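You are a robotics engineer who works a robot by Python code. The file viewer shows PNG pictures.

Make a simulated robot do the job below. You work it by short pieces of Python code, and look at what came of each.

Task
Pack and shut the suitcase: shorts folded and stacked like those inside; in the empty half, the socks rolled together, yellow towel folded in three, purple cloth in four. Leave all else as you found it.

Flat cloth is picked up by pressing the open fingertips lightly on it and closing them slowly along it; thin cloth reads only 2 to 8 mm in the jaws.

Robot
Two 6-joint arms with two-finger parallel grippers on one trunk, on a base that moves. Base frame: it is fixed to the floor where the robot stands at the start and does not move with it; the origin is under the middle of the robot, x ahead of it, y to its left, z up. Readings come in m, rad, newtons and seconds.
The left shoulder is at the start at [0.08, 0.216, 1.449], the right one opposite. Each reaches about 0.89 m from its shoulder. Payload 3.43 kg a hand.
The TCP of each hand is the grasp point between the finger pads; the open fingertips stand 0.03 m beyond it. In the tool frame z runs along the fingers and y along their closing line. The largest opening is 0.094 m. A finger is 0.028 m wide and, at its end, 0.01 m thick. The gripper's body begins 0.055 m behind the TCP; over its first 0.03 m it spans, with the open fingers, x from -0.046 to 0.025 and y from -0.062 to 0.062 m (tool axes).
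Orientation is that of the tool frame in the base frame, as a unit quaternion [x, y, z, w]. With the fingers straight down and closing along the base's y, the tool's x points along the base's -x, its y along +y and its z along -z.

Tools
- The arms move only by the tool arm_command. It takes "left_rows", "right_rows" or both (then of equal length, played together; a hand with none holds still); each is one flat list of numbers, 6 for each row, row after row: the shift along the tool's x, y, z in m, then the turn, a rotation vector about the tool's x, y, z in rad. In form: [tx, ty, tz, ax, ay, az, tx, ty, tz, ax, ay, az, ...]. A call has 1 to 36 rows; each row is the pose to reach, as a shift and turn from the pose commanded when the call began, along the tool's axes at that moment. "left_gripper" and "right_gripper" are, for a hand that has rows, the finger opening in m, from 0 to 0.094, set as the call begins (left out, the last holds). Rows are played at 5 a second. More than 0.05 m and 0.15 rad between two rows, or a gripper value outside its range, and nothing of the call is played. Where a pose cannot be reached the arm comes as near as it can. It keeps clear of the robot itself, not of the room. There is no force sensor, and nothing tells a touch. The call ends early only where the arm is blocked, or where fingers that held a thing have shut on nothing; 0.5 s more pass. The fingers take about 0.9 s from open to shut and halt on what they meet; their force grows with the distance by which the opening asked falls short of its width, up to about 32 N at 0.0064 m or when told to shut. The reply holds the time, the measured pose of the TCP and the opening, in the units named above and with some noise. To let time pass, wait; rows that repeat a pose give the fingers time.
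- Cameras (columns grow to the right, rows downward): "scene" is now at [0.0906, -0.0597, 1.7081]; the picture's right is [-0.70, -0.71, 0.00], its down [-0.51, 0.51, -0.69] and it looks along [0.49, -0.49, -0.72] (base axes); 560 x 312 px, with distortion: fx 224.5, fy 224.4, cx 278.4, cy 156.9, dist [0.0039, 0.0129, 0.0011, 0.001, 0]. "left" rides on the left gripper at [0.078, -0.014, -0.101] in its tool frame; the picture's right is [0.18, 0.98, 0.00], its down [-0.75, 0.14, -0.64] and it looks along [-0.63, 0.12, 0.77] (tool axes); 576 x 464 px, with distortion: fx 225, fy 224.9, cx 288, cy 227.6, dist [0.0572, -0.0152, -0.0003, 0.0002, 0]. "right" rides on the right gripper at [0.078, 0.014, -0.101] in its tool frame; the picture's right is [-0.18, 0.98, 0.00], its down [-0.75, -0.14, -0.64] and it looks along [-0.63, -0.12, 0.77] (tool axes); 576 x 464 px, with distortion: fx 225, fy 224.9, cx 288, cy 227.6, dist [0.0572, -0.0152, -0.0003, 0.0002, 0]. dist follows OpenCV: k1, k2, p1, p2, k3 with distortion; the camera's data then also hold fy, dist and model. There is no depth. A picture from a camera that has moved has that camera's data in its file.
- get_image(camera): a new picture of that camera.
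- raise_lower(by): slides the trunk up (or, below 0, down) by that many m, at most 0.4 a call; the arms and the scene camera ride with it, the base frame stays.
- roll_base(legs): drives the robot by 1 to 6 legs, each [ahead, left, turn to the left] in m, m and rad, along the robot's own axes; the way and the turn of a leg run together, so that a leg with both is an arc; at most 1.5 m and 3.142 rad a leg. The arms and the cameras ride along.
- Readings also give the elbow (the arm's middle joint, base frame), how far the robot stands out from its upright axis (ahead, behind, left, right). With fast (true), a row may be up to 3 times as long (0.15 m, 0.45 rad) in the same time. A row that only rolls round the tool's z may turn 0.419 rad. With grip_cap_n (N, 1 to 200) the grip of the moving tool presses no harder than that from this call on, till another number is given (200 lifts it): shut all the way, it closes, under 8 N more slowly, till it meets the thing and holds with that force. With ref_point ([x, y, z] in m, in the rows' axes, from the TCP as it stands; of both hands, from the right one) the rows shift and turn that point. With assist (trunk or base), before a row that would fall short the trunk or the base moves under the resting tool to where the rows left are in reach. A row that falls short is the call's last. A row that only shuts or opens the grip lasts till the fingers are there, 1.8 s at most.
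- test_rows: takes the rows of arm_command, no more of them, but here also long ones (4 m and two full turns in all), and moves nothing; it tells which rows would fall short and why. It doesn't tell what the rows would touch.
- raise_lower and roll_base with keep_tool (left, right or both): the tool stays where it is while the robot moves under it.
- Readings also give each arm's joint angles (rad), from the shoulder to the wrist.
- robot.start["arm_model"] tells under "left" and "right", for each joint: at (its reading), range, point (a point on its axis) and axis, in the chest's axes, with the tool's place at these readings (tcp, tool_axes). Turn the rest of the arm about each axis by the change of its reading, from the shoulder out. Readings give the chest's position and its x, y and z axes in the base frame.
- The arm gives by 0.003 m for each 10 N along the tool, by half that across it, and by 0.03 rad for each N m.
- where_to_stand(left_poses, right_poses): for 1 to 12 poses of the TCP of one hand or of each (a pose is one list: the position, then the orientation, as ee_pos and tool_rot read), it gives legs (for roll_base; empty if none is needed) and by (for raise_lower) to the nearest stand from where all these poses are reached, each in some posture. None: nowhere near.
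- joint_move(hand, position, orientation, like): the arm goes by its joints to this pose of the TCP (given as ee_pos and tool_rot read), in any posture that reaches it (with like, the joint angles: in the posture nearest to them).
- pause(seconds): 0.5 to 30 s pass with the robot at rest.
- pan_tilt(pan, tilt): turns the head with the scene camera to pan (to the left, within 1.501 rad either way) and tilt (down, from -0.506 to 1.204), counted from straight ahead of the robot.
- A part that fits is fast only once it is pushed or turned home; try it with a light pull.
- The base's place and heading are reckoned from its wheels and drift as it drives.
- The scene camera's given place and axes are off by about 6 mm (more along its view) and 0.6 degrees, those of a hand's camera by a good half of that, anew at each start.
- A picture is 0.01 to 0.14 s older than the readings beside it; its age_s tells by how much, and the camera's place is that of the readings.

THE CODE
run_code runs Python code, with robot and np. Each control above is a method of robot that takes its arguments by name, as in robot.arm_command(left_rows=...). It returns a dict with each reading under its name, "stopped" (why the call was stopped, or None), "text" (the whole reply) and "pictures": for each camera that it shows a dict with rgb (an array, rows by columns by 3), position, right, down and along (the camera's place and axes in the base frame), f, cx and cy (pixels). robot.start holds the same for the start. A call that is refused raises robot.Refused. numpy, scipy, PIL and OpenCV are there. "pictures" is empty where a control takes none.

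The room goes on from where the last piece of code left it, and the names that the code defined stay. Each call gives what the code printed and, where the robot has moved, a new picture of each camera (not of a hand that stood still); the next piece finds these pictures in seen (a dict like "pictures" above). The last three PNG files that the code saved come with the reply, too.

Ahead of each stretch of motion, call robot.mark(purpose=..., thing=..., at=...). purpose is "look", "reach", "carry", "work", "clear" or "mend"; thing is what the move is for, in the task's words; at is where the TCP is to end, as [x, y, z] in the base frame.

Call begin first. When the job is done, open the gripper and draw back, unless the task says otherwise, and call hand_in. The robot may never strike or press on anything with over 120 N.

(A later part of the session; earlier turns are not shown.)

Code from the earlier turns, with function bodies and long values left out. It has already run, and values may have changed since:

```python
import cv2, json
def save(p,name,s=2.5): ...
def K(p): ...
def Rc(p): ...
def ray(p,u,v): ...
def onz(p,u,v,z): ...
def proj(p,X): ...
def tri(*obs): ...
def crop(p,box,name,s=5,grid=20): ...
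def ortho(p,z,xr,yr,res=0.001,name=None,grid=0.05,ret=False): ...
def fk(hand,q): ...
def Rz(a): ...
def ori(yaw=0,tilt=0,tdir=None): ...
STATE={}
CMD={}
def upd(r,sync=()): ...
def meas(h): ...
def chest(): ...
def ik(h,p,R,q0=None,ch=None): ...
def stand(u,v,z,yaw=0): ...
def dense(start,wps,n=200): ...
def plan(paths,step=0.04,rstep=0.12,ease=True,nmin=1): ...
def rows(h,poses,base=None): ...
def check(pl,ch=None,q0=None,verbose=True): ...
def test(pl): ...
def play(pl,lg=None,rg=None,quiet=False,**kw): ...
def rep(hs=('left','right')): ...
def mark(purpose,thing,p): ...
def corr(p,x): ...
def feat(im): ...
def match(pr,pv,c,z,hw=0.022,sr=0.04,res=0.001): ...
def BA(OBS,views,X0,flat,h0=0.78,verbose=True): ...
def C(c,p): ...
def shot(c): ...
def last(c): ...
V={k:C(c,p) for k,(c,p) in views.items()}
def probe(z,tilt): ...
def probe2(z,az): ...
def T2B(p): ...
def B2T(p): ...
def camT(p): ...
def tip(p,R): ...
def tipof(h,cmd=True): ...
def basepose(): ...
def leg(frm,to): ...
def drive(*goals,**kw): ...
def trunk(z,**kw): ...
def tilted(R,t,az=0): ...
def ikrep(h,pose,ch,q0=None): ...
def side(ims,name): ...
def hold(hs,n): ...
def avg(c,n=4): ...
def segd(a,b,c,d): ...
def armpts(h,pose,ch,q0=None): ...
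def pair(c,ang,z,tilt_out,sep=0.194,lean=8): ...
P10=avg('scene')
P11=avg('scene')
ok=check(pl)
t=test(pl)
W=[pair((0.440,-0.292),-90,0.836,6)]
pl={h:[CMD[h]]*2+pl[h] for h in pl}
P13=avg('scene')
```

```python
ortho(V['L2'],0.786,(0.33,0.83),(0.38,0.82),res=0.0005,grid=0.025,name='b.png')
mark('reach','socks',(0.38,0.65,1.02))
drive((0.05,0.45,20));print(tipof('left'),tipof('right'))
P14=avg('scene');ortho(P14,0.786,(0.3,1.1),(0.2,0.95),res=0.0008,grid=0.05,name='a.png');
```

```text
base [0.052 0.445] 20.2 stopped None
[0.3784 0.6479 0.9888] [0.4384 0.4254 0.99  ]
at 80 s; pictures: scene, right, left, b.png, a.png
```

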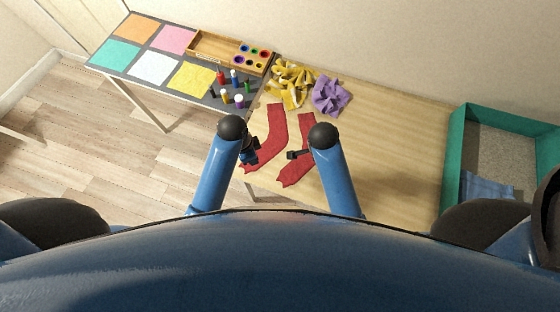

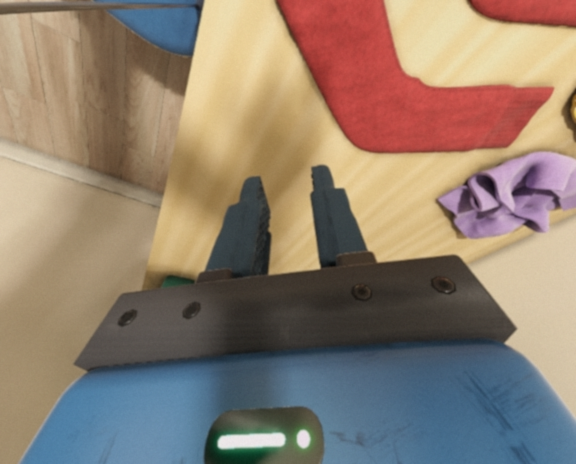

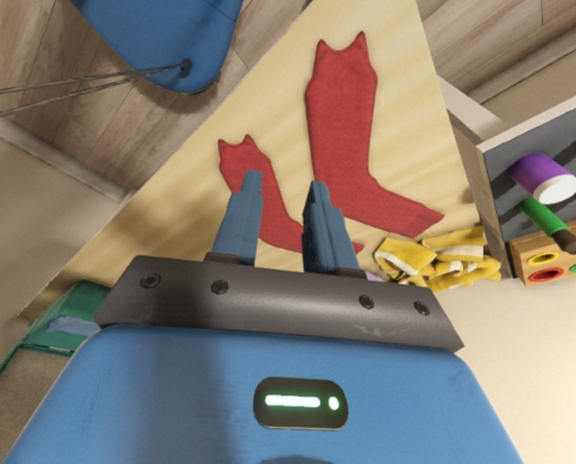

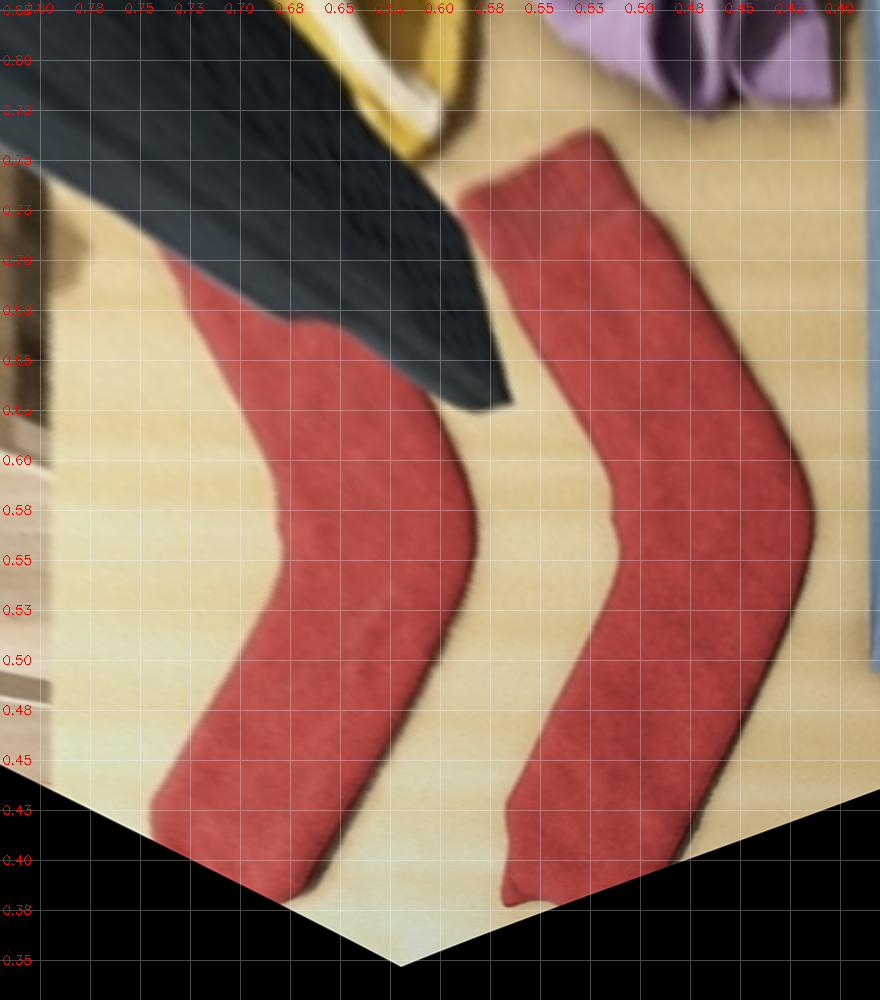

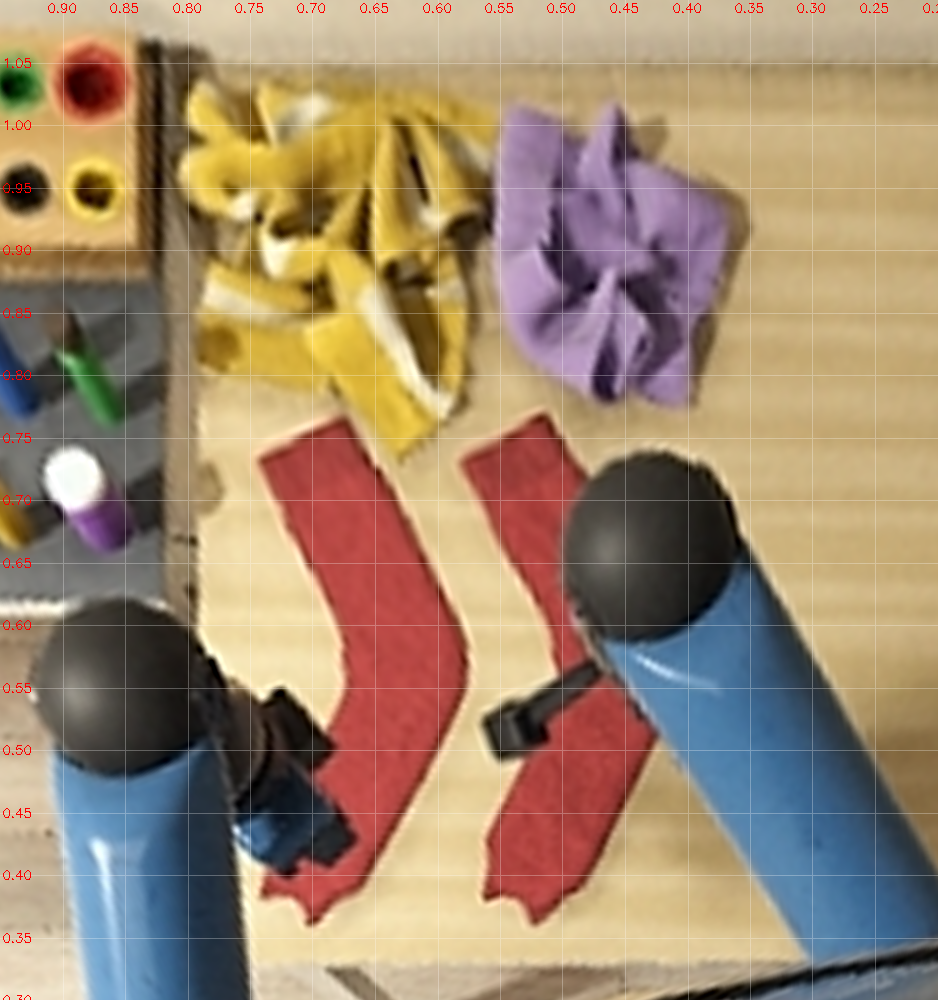

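```python
L14=shot('left');R14=shot('right')
upd(robot.get_image(camera='scene'),('left','right'));print(basepose(),tipof('left'),tipof('right'),STATE['chest position'])
a=ortho(L14,0.786,(0.33,0.83),(0.38,0.82),res=0.0006,grid=0.025)
b=ortho(R14,0.786,(0.33,0.83),(0.38,0.82),res=0.0006,grid=0.025)
side([a,b],'a.png')
for z in(0.2,0.3): print(z,[onz(L14,u,v,z).round(3) for u,v in((75,5),(130,62),(185,93),(215,78),(243,5))])
crop(L14,(280,10,460,250),'b.png',5)
```

```text
[0.0516 0.4447 0.352 ] [0.3784 0.6479 0.9888] [0.4384 0.4254 0.99  ] [-0.0107, 0.4467, 1.499]
0.2 [array([-0.033,  0.191,  0.2  ]), array([0.123, 0.177, 0.2  ]), array([0.283, 0.238, 0.2  ]), array([0.321, 0.36 , 0.2  ]), array([0.263, 0.566, 0.2  ])]
0.3 [array([0.004, 0.249, 0.3  ]), array([0.143, 0.236, 0.3  ]), array([0.285, 0.29 , 0.3  ]), array([0.319, 0.399, 0.3  ]), array([0.268, 0.582, 0.3  ])]
at 80 s; pictures: a.png, b.png
```

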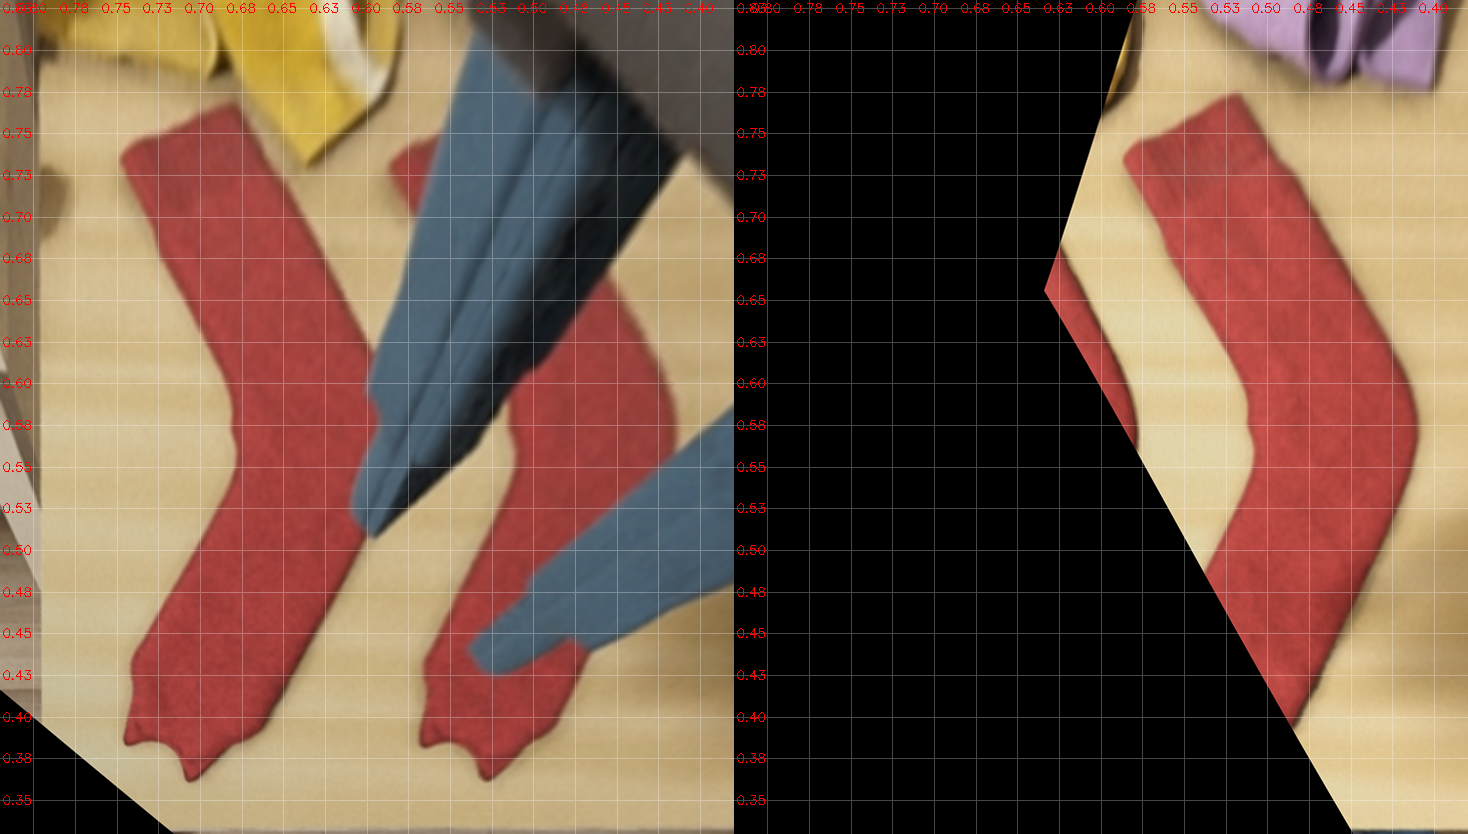

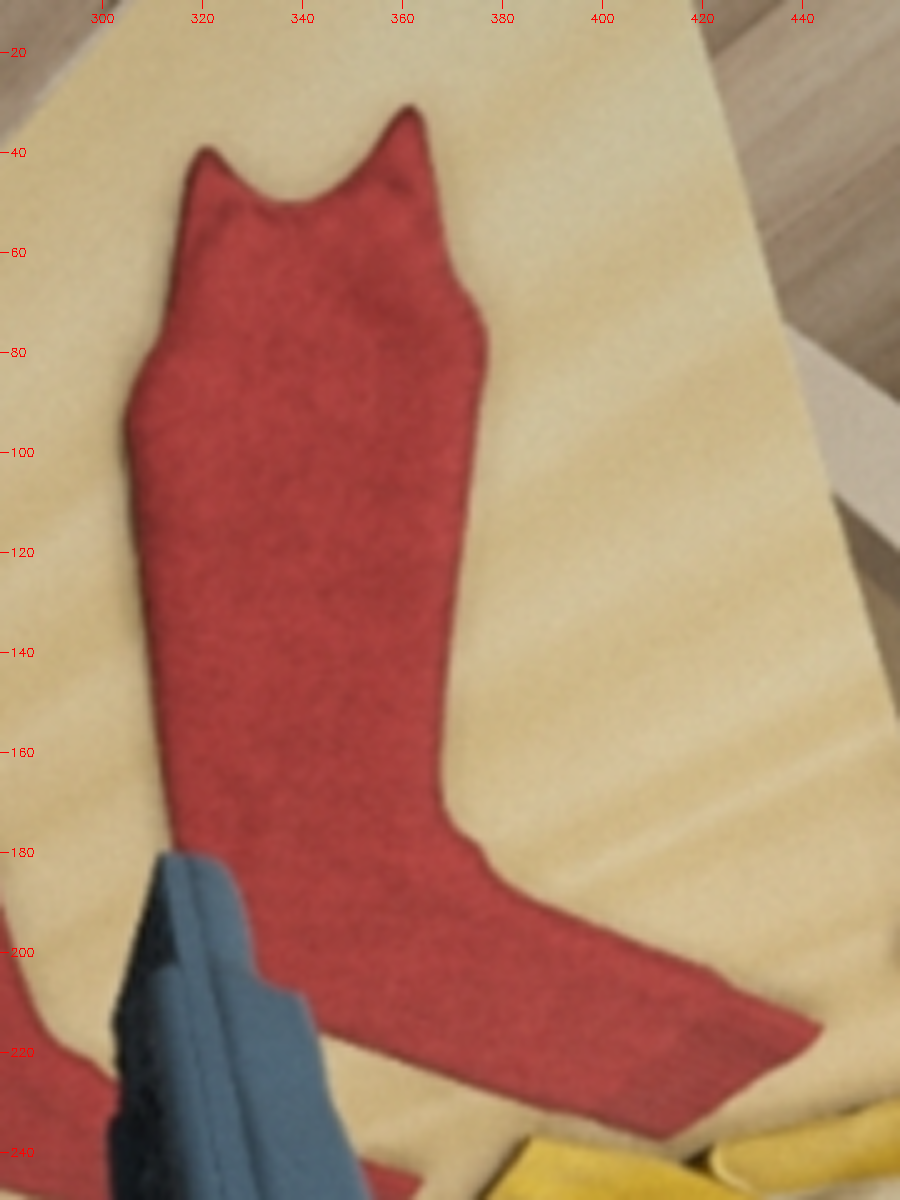

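```python
RL=ori(-24,8);RR=ori(28,8)
pl=plan({'left':[tip((0.434,0.546,1.015),ori(-24,10))],'right':[tip((0.58,0.48,1.015),ori(-5,10,20)),tip((0.702,0.553,1.015),RR)][-1:]},rstep=0.14)
ok=check(pl);t=test(pl)
Bs=stand(0.052,0.445,1.31,20.2)
ikrep('left',tip((0.434,0.546,0.825),ori(-24,10)),Bs);ikrep('left',tip((0.43,0.62,0.86),ori(-24,18)),Bs);ikrep('right',tip((0.709,0.703,0.795),ori(26,18)),Bs)
```

```text
left n 11 ikerr 0.0000 jump 0.08 elbow zmin 1.135 q end [-0.67  0.07  1.95  0.02 -1.85 -0.1 ] min [-0.67 -0.09  1.95  0.02 -1.87 -0.78] max [-0.38  0.07  2.06  0.11 -1.85 -0.1 ] elbow [0.11 0.66 1.14]
right n 11 ikerr 0.0000 jump 0.16 elbow zmin 1.135 q end [-0.16  0.57  1.23 -0.   -1.65  0.02] min [-0.32 -0.13  1.23 -0.15 -1.95  0.02] max [-0.16  0.57  2.1  -0.   -1.65  1.41] elbow [0.4  0.38 1.21]
every row is in reach
left [0.43 0.55 0.85] err 0.0000 [-0.67  0.07  1.96  0.02 -1.85 -0.1 ] elbow [0.11 0.66 0.95]
left [0.42 0.62 0.89] err 0.0000 [-0.43 -0.04  2.17  0.11 -1.83 -0.29] elbow [0.08 0.67 0.95]
right [0.7  0.7  0.82] err 0.0000 [-0.38  0.79  0.7  -0.09 -1.19  0.3 ] elbow [0.41 0.46 1.08]
at 80 s; pictures: scene
```

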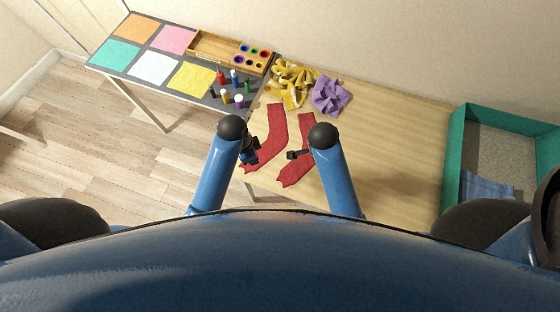

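```python
pl=plan({'left':[tip((0.434,0.546,1.005),RL)],'right':[tip((0.702,0.553,1.005),RR)]},rstep=0.14)
assert check(pl)
mark('reach','socks',(0.70,0.553,0.85))
play(pl,lg=0.036,rg=0.036)
trunk(1.315);print(tipof('left'),tipof('right'))
L15=shot('left');R15=shot('right')
def overlay(im,pts,xr,yr,res,col=(0,255,0)):
    for p in pts: cv2.circle(im,(int(round((yr[1]-p[1])/res)),int(round((xr[1]-p[0])/res))),4,col,-1)
    return im
def fingers(h,pose=None,w=None):
    p,R=pose or CMD[h];w=STATE[h+'_grip_width'] if w is None else w
    return [p+R@np.array([x,s*y,0.03]) for s in(-1,1) for x in(-.014,.014) for y in(w/2,w/2+.01)]
def omap(p,z,c,hw,res=0.0004,pts=(),grid=0.02):
    xr=(c[0]-hw,c[0]+hw);yr=(c[1]-hw,c[1]+hw);return overlay(ortho(p,z,xr,yr,res=res,grid=grid),pts,xr,yr,res)
side([omap(L15,0.786,(0.46,0.58),0.14,pts=fingers('left')),omap(R15,0.786,(0.72,0.58),0.14,pts=fingers('right'))],'a.png')
```

```text
left n 11 ikerr 0.0000 jump 0.08 elbow zmin 1.135 q end [-0.67  0.09  1.91  0.02 -1.85 -0.1 ] min [-0.67 -0.09  1.91  0.02 -1.87 -0.78] max [-0.38  0.09  2.05  0.11 -1.85 -0.1 ] elbow [0.11 0.65 1.14]
right n 11 ikerr 0.0000 jump 0.16 elbow zmin 1.135 q end [-0.16  0.57  1.2  -0.   -1.63  0.02] min [-0.32 -0.13  1.2  -0.15 -1.95  0.02] max [-0.16  0.57  2.1  -0.   -1.63  1.41] elbow [0.4  0.38 1.21]
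t82.2 left at [0.4299 0.5495 1.035 ] err mm [-0.3  1.8  0.3] rot err [-0.002  0.003  0.   ] grip 0.0364
t82.2 right at [0.698  0.552  1.0351] err mm [-0.3  0.9  0.4] rot err [-0.002 -0.002 -0.004] grip 0.0355
chest z 1.3156 stopped None
[0.4339 0.5478 0.822 ] [0.7012 0.5539 0.8216]
at 85 s; pictures: scene, right, left, a.png
```

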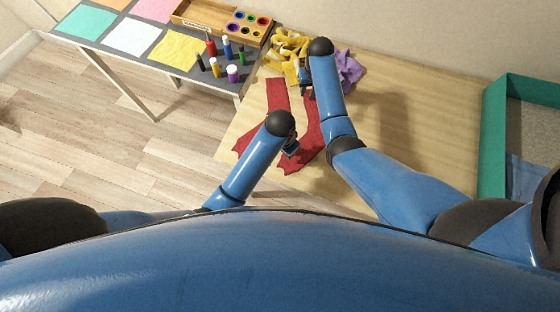

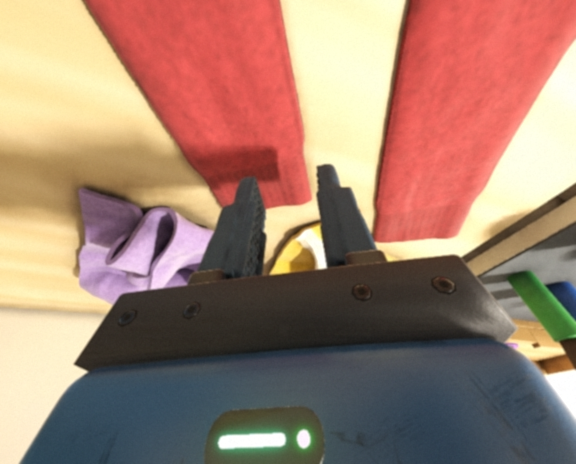

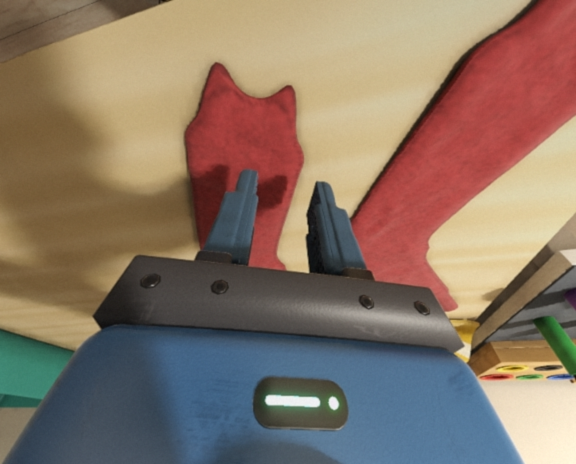

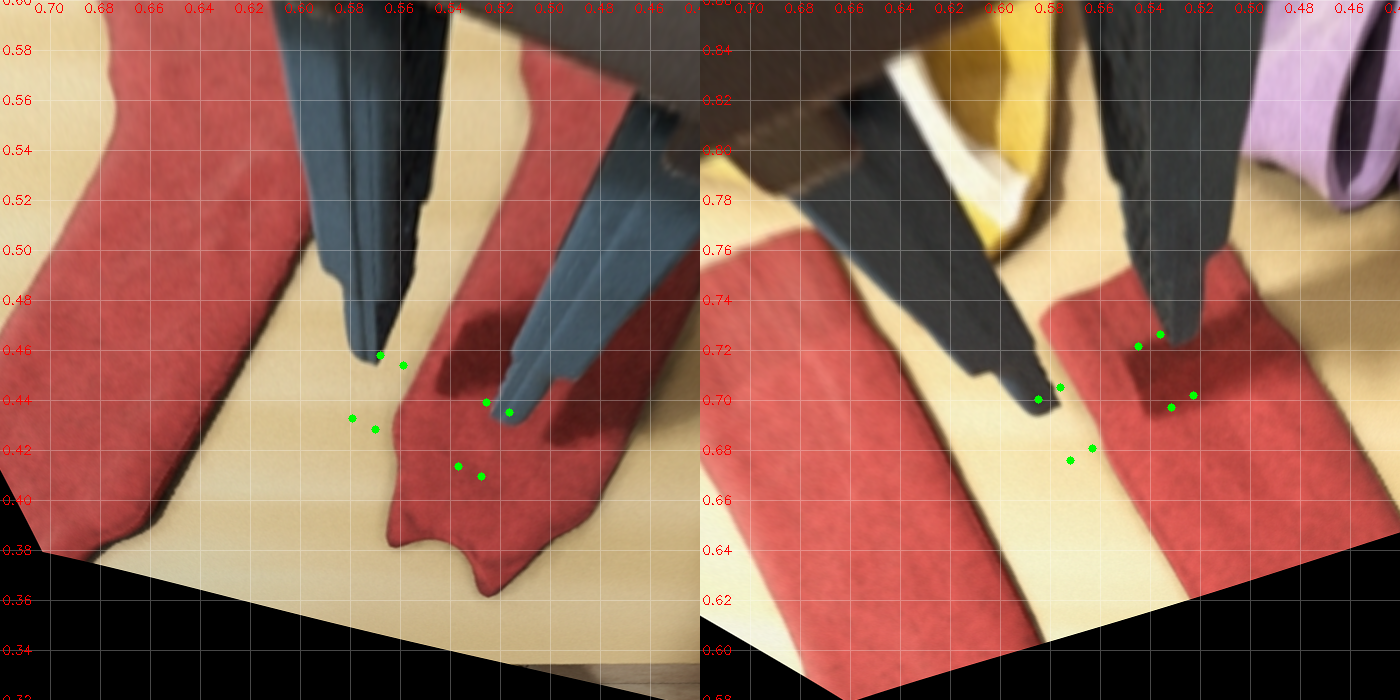

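```python
def errz(hs): return [meas(h)[0][2]-CMD[h][0][2] for h in hs]
pl=plan({'left':[tip((0.433,0.544,0.782),RL)],'right':[tip((0.702,0.551,0.782),RR)]},step=0.016)
mark('reach','socks',pl['right'][-1][0])
play(pl)
if min(errz(('left','right')))>0.0008:
    play(hold(('left','right'),1),lg=0.0,rg=0.0,grip_cap_n=25)
```

```text
t86.3 left at [0.4289 0.5457 0.8139] err mm [-0.3  0.   2.2] rot err [-0.    -0.006  0.002] grip 0.0362
t86.3 right at [0.6981 0.5496 0.8133] err mm [-0.2  0.6  1.6] rot err [-0.002 -0.002 -0.003] grip 0.0355
t87.9 left at [0.4287 0.5441 0.8139] err mm [-0.4 -1.6  2.2] rot err [-0.003 -0.007  0.004] grip 0.0029
t87.9 right at [0.6987 0.5493 0.8134] err mm [0.4 0.2 1.7] rot err [ 0.003 -0.001  0.004] grip 0.0034
at 88 s; pictures: scene, right, left
```

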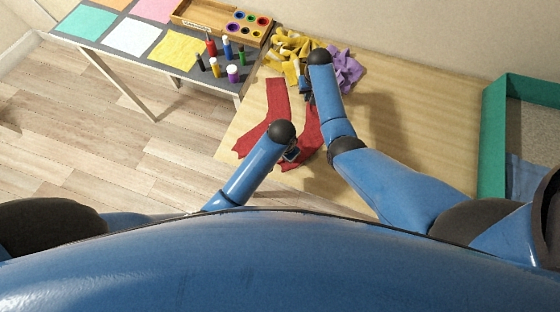

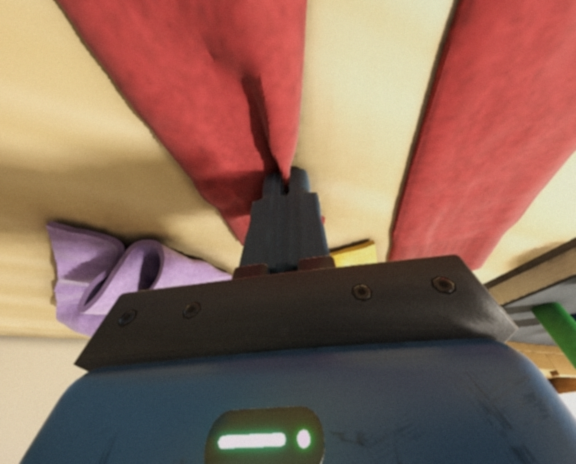

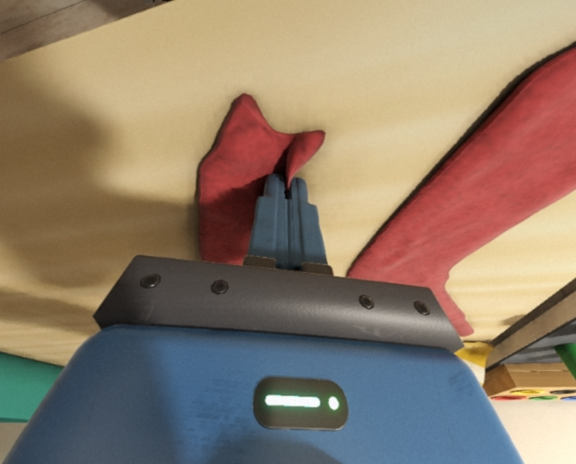

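```python
pl=plan({'left':[tip((0.433,0.556,0.825),ori(-24,12)),tip((0.432,0.61,0.858),ori(-24,18)),tip((0.43,0.67,0.83),ori(-25,15)),tip((0.429,0.705,0.797),ori(-26,10))],
 'right':[tip((0.702,0.562,0.825),ori(28,10)),tip((0.704,0.61,0.858),ori(27,13)),tip((0.706,0.665,0.83),ori(26,15)),tip((0.708,0.696,0.797),ori(26,16))]},step=0.022)
assert check(pl)
mark('carry','socks',pl['right'][-1][0])
play(pl)
P16=avg('scene');ortho(P16,0.79,(0.3,0.9),(0.4,0.9),res=0.0006,grid=0.05,name='a.png');
```

```text
left n 12 ikerr 0.0000 jump 0.07 elbow zmin 0.953 q end [-0.22  0.    1.92  0.1  -1.78 -0.56] min [-0.67 -0.03  1.84  0.02 -1.81 -0.56] max [-0.22  0.06  2.13  0.13 -1.75 -0.1 ] elbow [0.08 0.68 0.95]
right n 12 ikerr 0.0000 jump 0.13 elbow zmin 1.027 q end [-0.36  0.82  0.64 -0.08 -1.19  0.28] min [-0.36  0.55  0.64 -0.08 -1.62  0.02] max [-0.15  0.82  1.24 -0.   -1.19  0.28] elbow [0.42 0.46 1.1 ]
t90.7 left at [0.4238 0.7076 0.8262] err mm [-0.5  0.3 -0.3] rot err [-0.001 -0.008  0.005] grip 0.0029
t90.7 right at [0.7002 0.6933 0.8257] err mm [-0.4  0.9 -0.1] rot err [ 0.001  0.003 -0.001] grip 0.0034
at 91 s; pictures: scene, right, left, a.png
```

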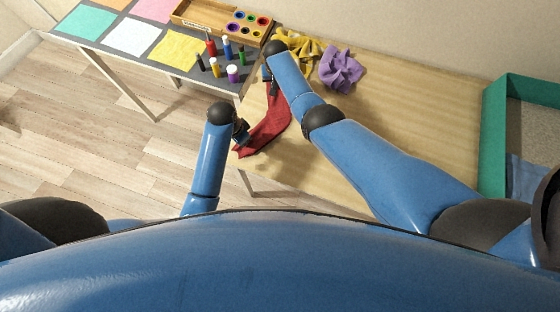

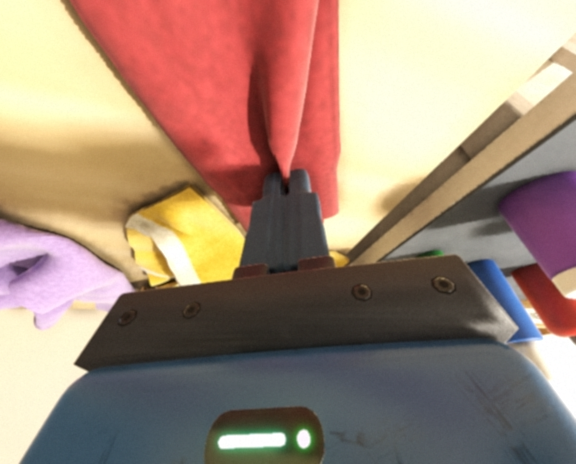

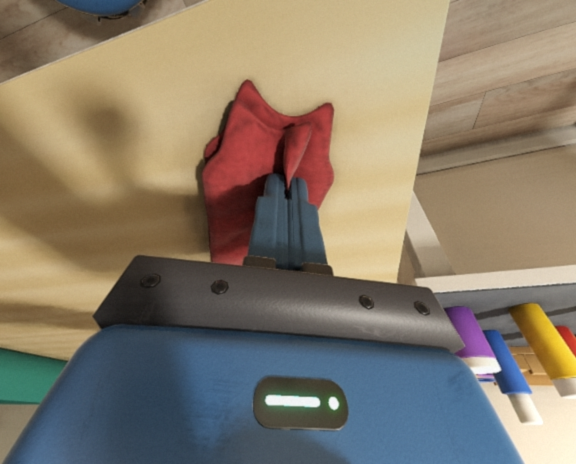

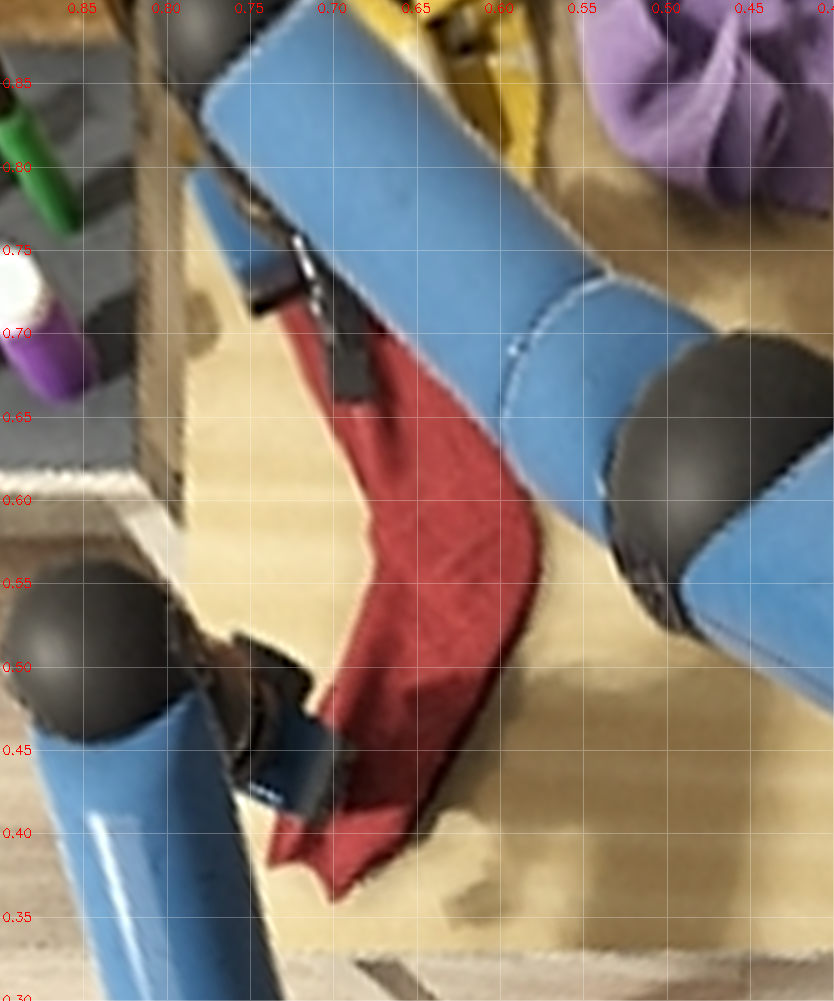

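```python
pl=plan({'left':[tip((0.437,0.724,0.798),ori(-26,10)),tip((0.445,0.742,0.815),ori(-26,10)),tip((0.50,0.76,0.88),ori(-36,16,-10))],
 'right':[tip((0.699,0.714,0.798),ori(26,16)),tip((0.69,0.73,0.815),ori(26,16)),tip((0.64,0.58,0.89),ori(24,12))]},step=0.03)
pl={h:[CMD[h]]*2+pl[h] for h in pl}
assert check(pl)
mark('clear','socks',pl['right'][-1][0]);play(pl,lg=0.028,rg=0.028)
mark('reach','socks',(0.66,0.52,0.91))
drive((0.13,0.40,2));print(tipof('left'),tipof('right'))
P17=avg('scene');ortho(P17,0.79,(0.3,1.1),(0.2,0.9),res=0.0008,grid=0.05,name='a.png');
```

```text
left n 12 ikerr 0.0000 jump 0.05 elbow zmin 0.953 q end [-0.12  0.21  1.92  0.12 -1.87 -0.82] min [-0.22 -0.    1.9   0.1  -1.89 -0.82] max [-0.11  0.21  1.93  0.12 -1.78 -0.56] elbow [0.16 0.7  0.97]
right n 12 ikerr 0.0000 jump 0.20 elbow zmin 1.006 q end [-0.27  0.45  1.6  -0.04 -1.85  0.19] min [-0.43  0.45  0.61 -0.09 -1.85  0.19] max [-0.27  0.86  1.6  -0.04 -1.18  0.35] elbow [0.35 0.38 1.01]
t94.3 left at [0.4915 0.7615 0.9088] err mm [-0.4  0.  -0. ] rot err [-0.002 -0.006  0.001] grip 0.0279
t94.3 right at [0.6339 0.5778 0.9188] err mm [-0.4  0.4 -0.5] rot err [ 0.006 -0.     0.005] grip 0.0284
base [0.121 0.399] 1.8 stopped None
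[0.6531 0.5573 0.8793] [0.7303 0.3434 0.889 ]
at 96 s; pictures: scene, right, left, a.png
```

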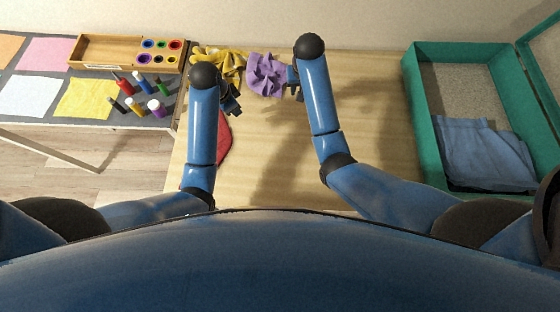

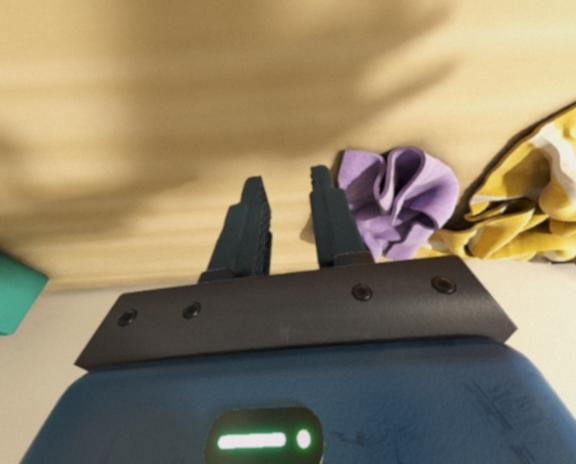

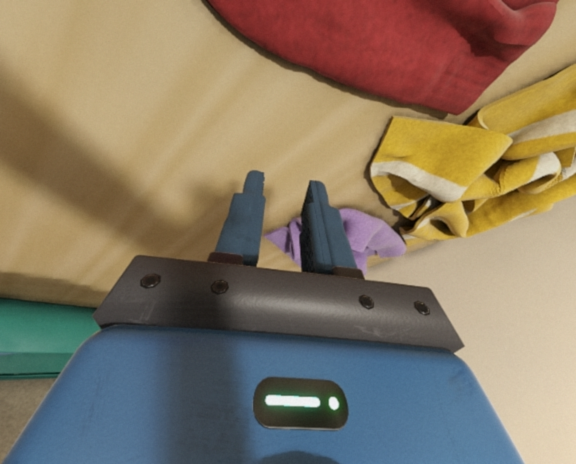

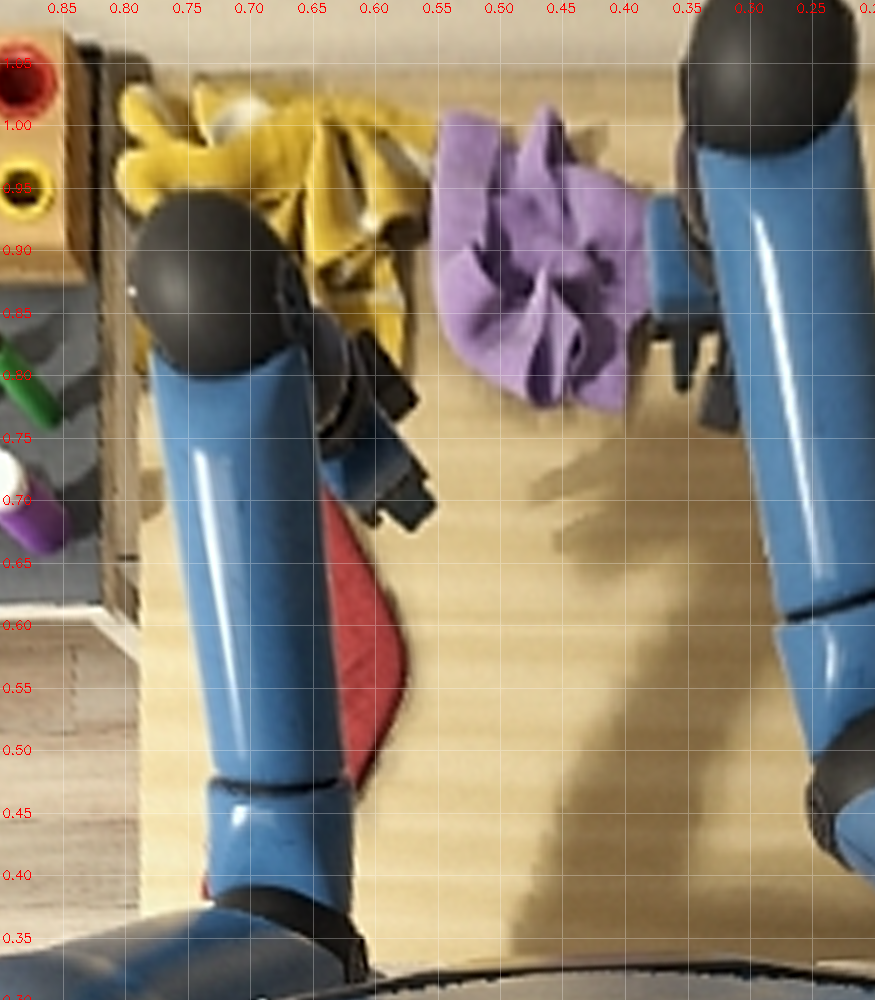

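```python
L17=shot('left');R17=shot('right')
def rollori(az,lean):
    # az: azimuth of the band toward its free end; lean>0: hand body leans toward the tail (rolling direction)
    return tilted(ori(az-90),lean,az)
pl=plan({'left':[tip((0.70,0.66,0.87),ori(-58,8,10)),tip((0.735,0.70,0.835),rollori(28,0))]},step=0.035)
assert check(pl)
mark('reach','socks',pl['left'][-1][0]);play(pl,lg=0.042)
L18=shot('left')
side([omap(L17,0.79,(0.70,0.68),0.14,pts=fingers('left')),omap(L18,0.79,(0.70,0.68),0.14,pts=fingers('left'))],'a.png')
```

```text
left n 7 ikerr 0.0000 jump 0.17 elbow zmin 0.971 q end [ 0.11  0.57  1.25  0.   -1.81 -1.23] min [-0.08  0.22  1.25 -0.01 -1.91 -1.23] max [ 0.11  0.57  1.9   0.11 -1.81 -0.86] elbow [0.42 0.65 1.03]
t98.0 left at [0.7339 0.7015 0.8652] err mm [-1.1  1.5  0.2] rot err [ 0.004 -0.001 -0.003] grip 0.0418
at 98 s; pictures: scene, left, a.png
```

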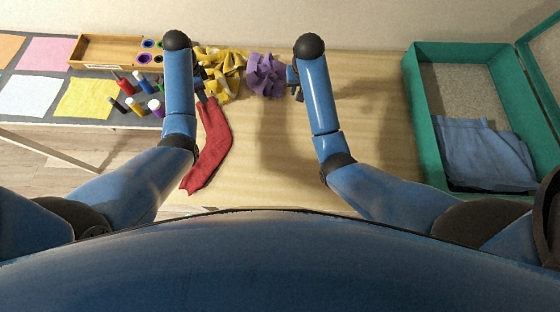

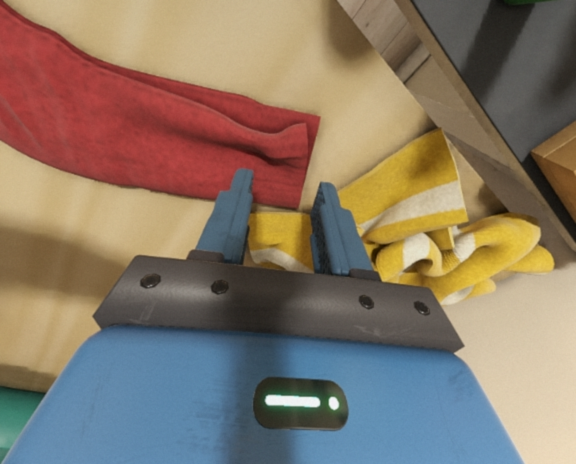

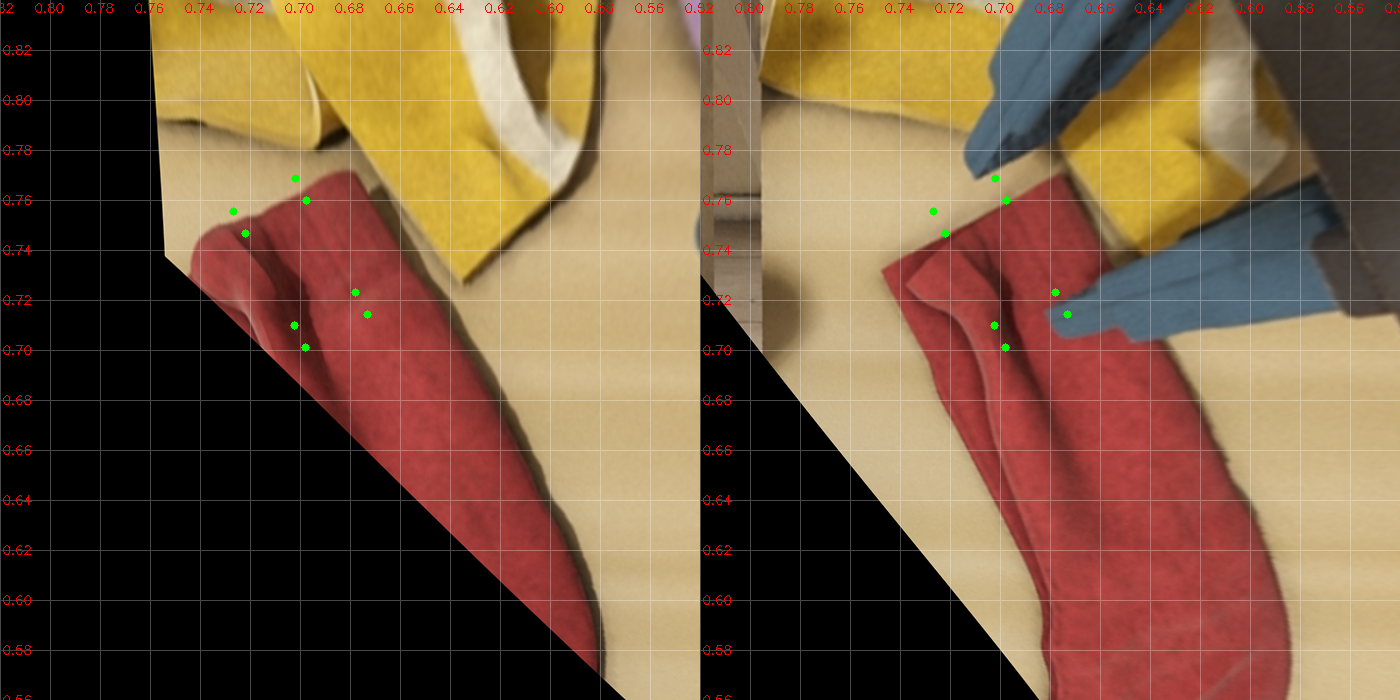

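```python
pl=plan({'left':[tip((0.737,0.701,0.805),rollori(28,-5)),tip((0.737,0.701,0.7815),rollori(28,-5))]},step=0.017)
assert check(pl)
mark('reach','socks',pl['left'][-1][0]);play(pl)
if errz(('left',))[0]>0.0008:
    play(hold(('left',),1),lg=0.0,grip_cap_n=25)
def lcrop(name='a.png',c='left',box=(120,40,440,290)):
    p=shot(c);crop(p,box,name,4);return p
lcrop();
```

```text
left n 5 ikerr 0.0000 jump 0.10 elbow zmin 1.034 q end [ 0.12  0.64  0.94  0.03 -1.67 -1.24] min [ 0.11  0.59  0.94  0.01 -1.8  -1.24] max [ 0.12  0.64  1.19  0.03 -1.67 -1.23] elbow [0.44 0.66 1.05]
t99.2 left at [0.7385 0.7035 0.8131] err mm [-0.8  1.3  1.7] rot err [ 0.003 -0.002 -0.003] grip 0.042
t100.7 left at [0.7381 0.7031 0.8137] err mm [-1.2  0.8  2.3] rot err [-0.001  0.003 -0.004] grip 0.0066
at 101 s; pictures: scene, left, a.png
```

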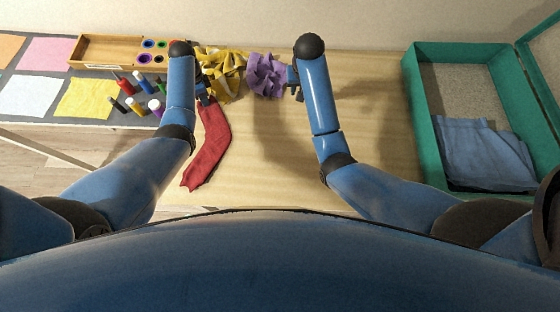

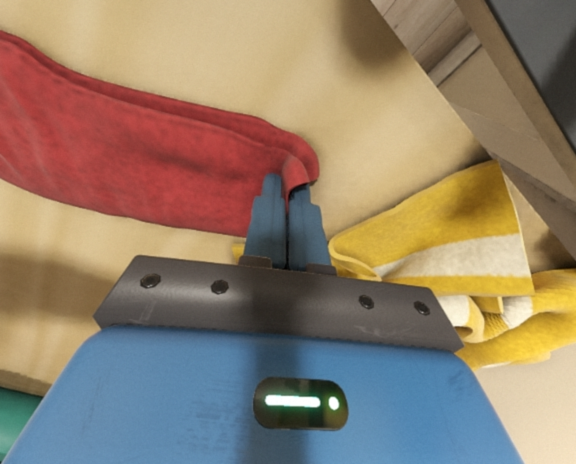

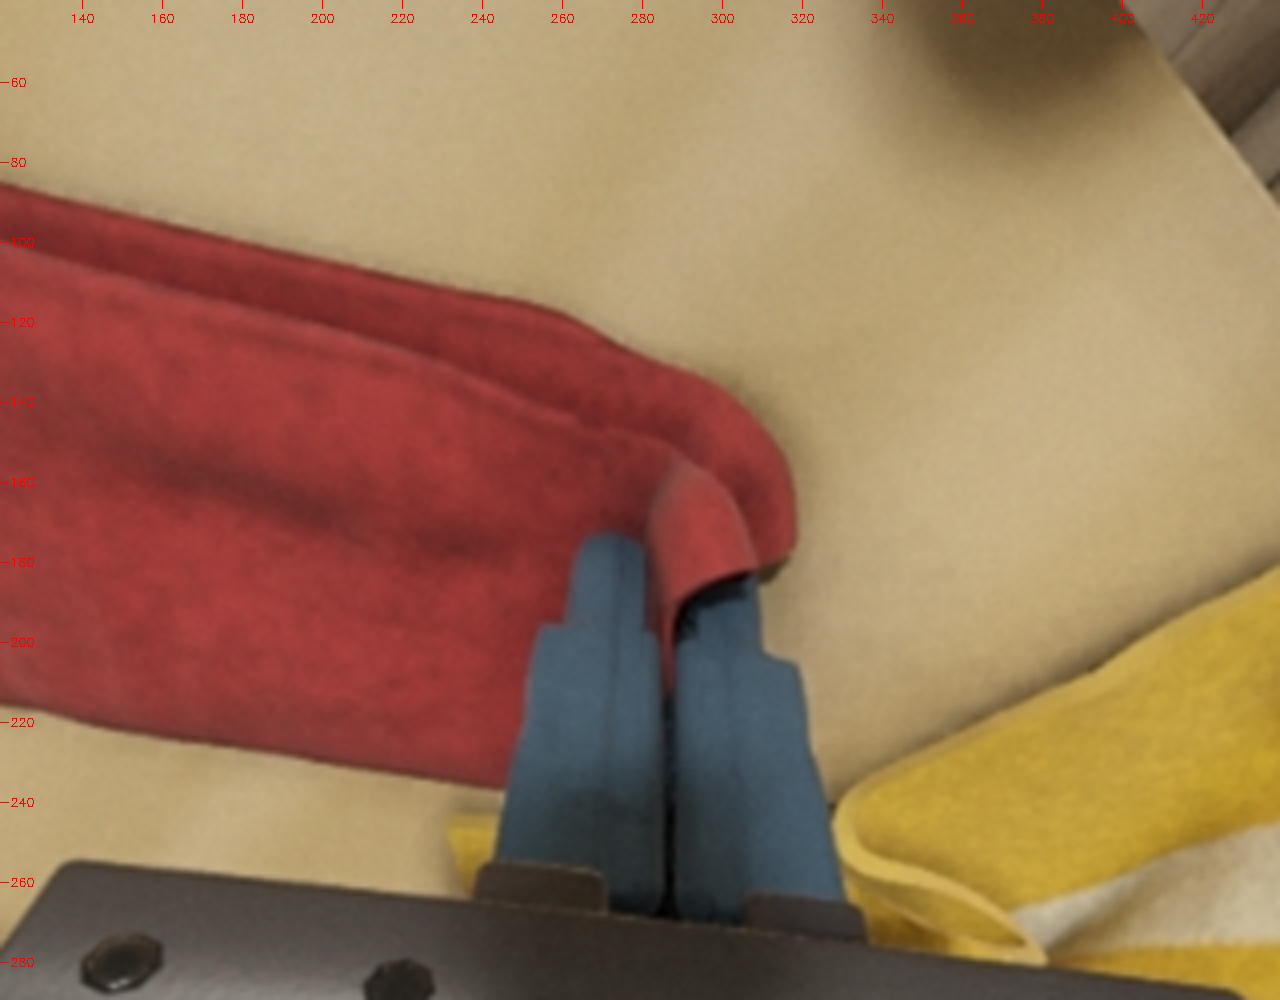

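```python
def dirv(az): return np.array([np.cos(np.radians(az)),np.sin(np.radians(az)),0])
o=tipof('left');o[2]=0;d=dirv(28)
pl=plan({'left':[tip(o+d*s+[0,0,z],rollori(28,l)) for s,z,l in((-0.004,0.805,10),(-0.018,0.817,32),(-0.036,0.806,50))]},step=0.015,rstep=0.12)
assert check(pl)
mark('work','socks',pl['left'][-1][0]);play(pl)
lcrop();R19=shot('right');P19=avg('scene');crop(P19,(160,60,280,200),'b.png',8)
```

```text
left n 10 ikerr 0.0000 jump 0.18 elbow zmin 0.953 q end [-0.1  -0.02  1.72 -0.5  -0.97 -0.9 ] min [-0.1  -0.02  1.06 -0.5  -1.67 -1.23] max [ 0.11  0.59  1.73  0.01 -0.97 -0.9 ] elbow [0.23 0.62 0.95]
t104.2 left at [0.6843 0.6752 0.8261] err mm [-0.6  1.9  0.8] rot err [-0.002 -0.002 -0.   ] grip 0.0054
at 104 s; pictures: scene, left, a.png, b.png
```

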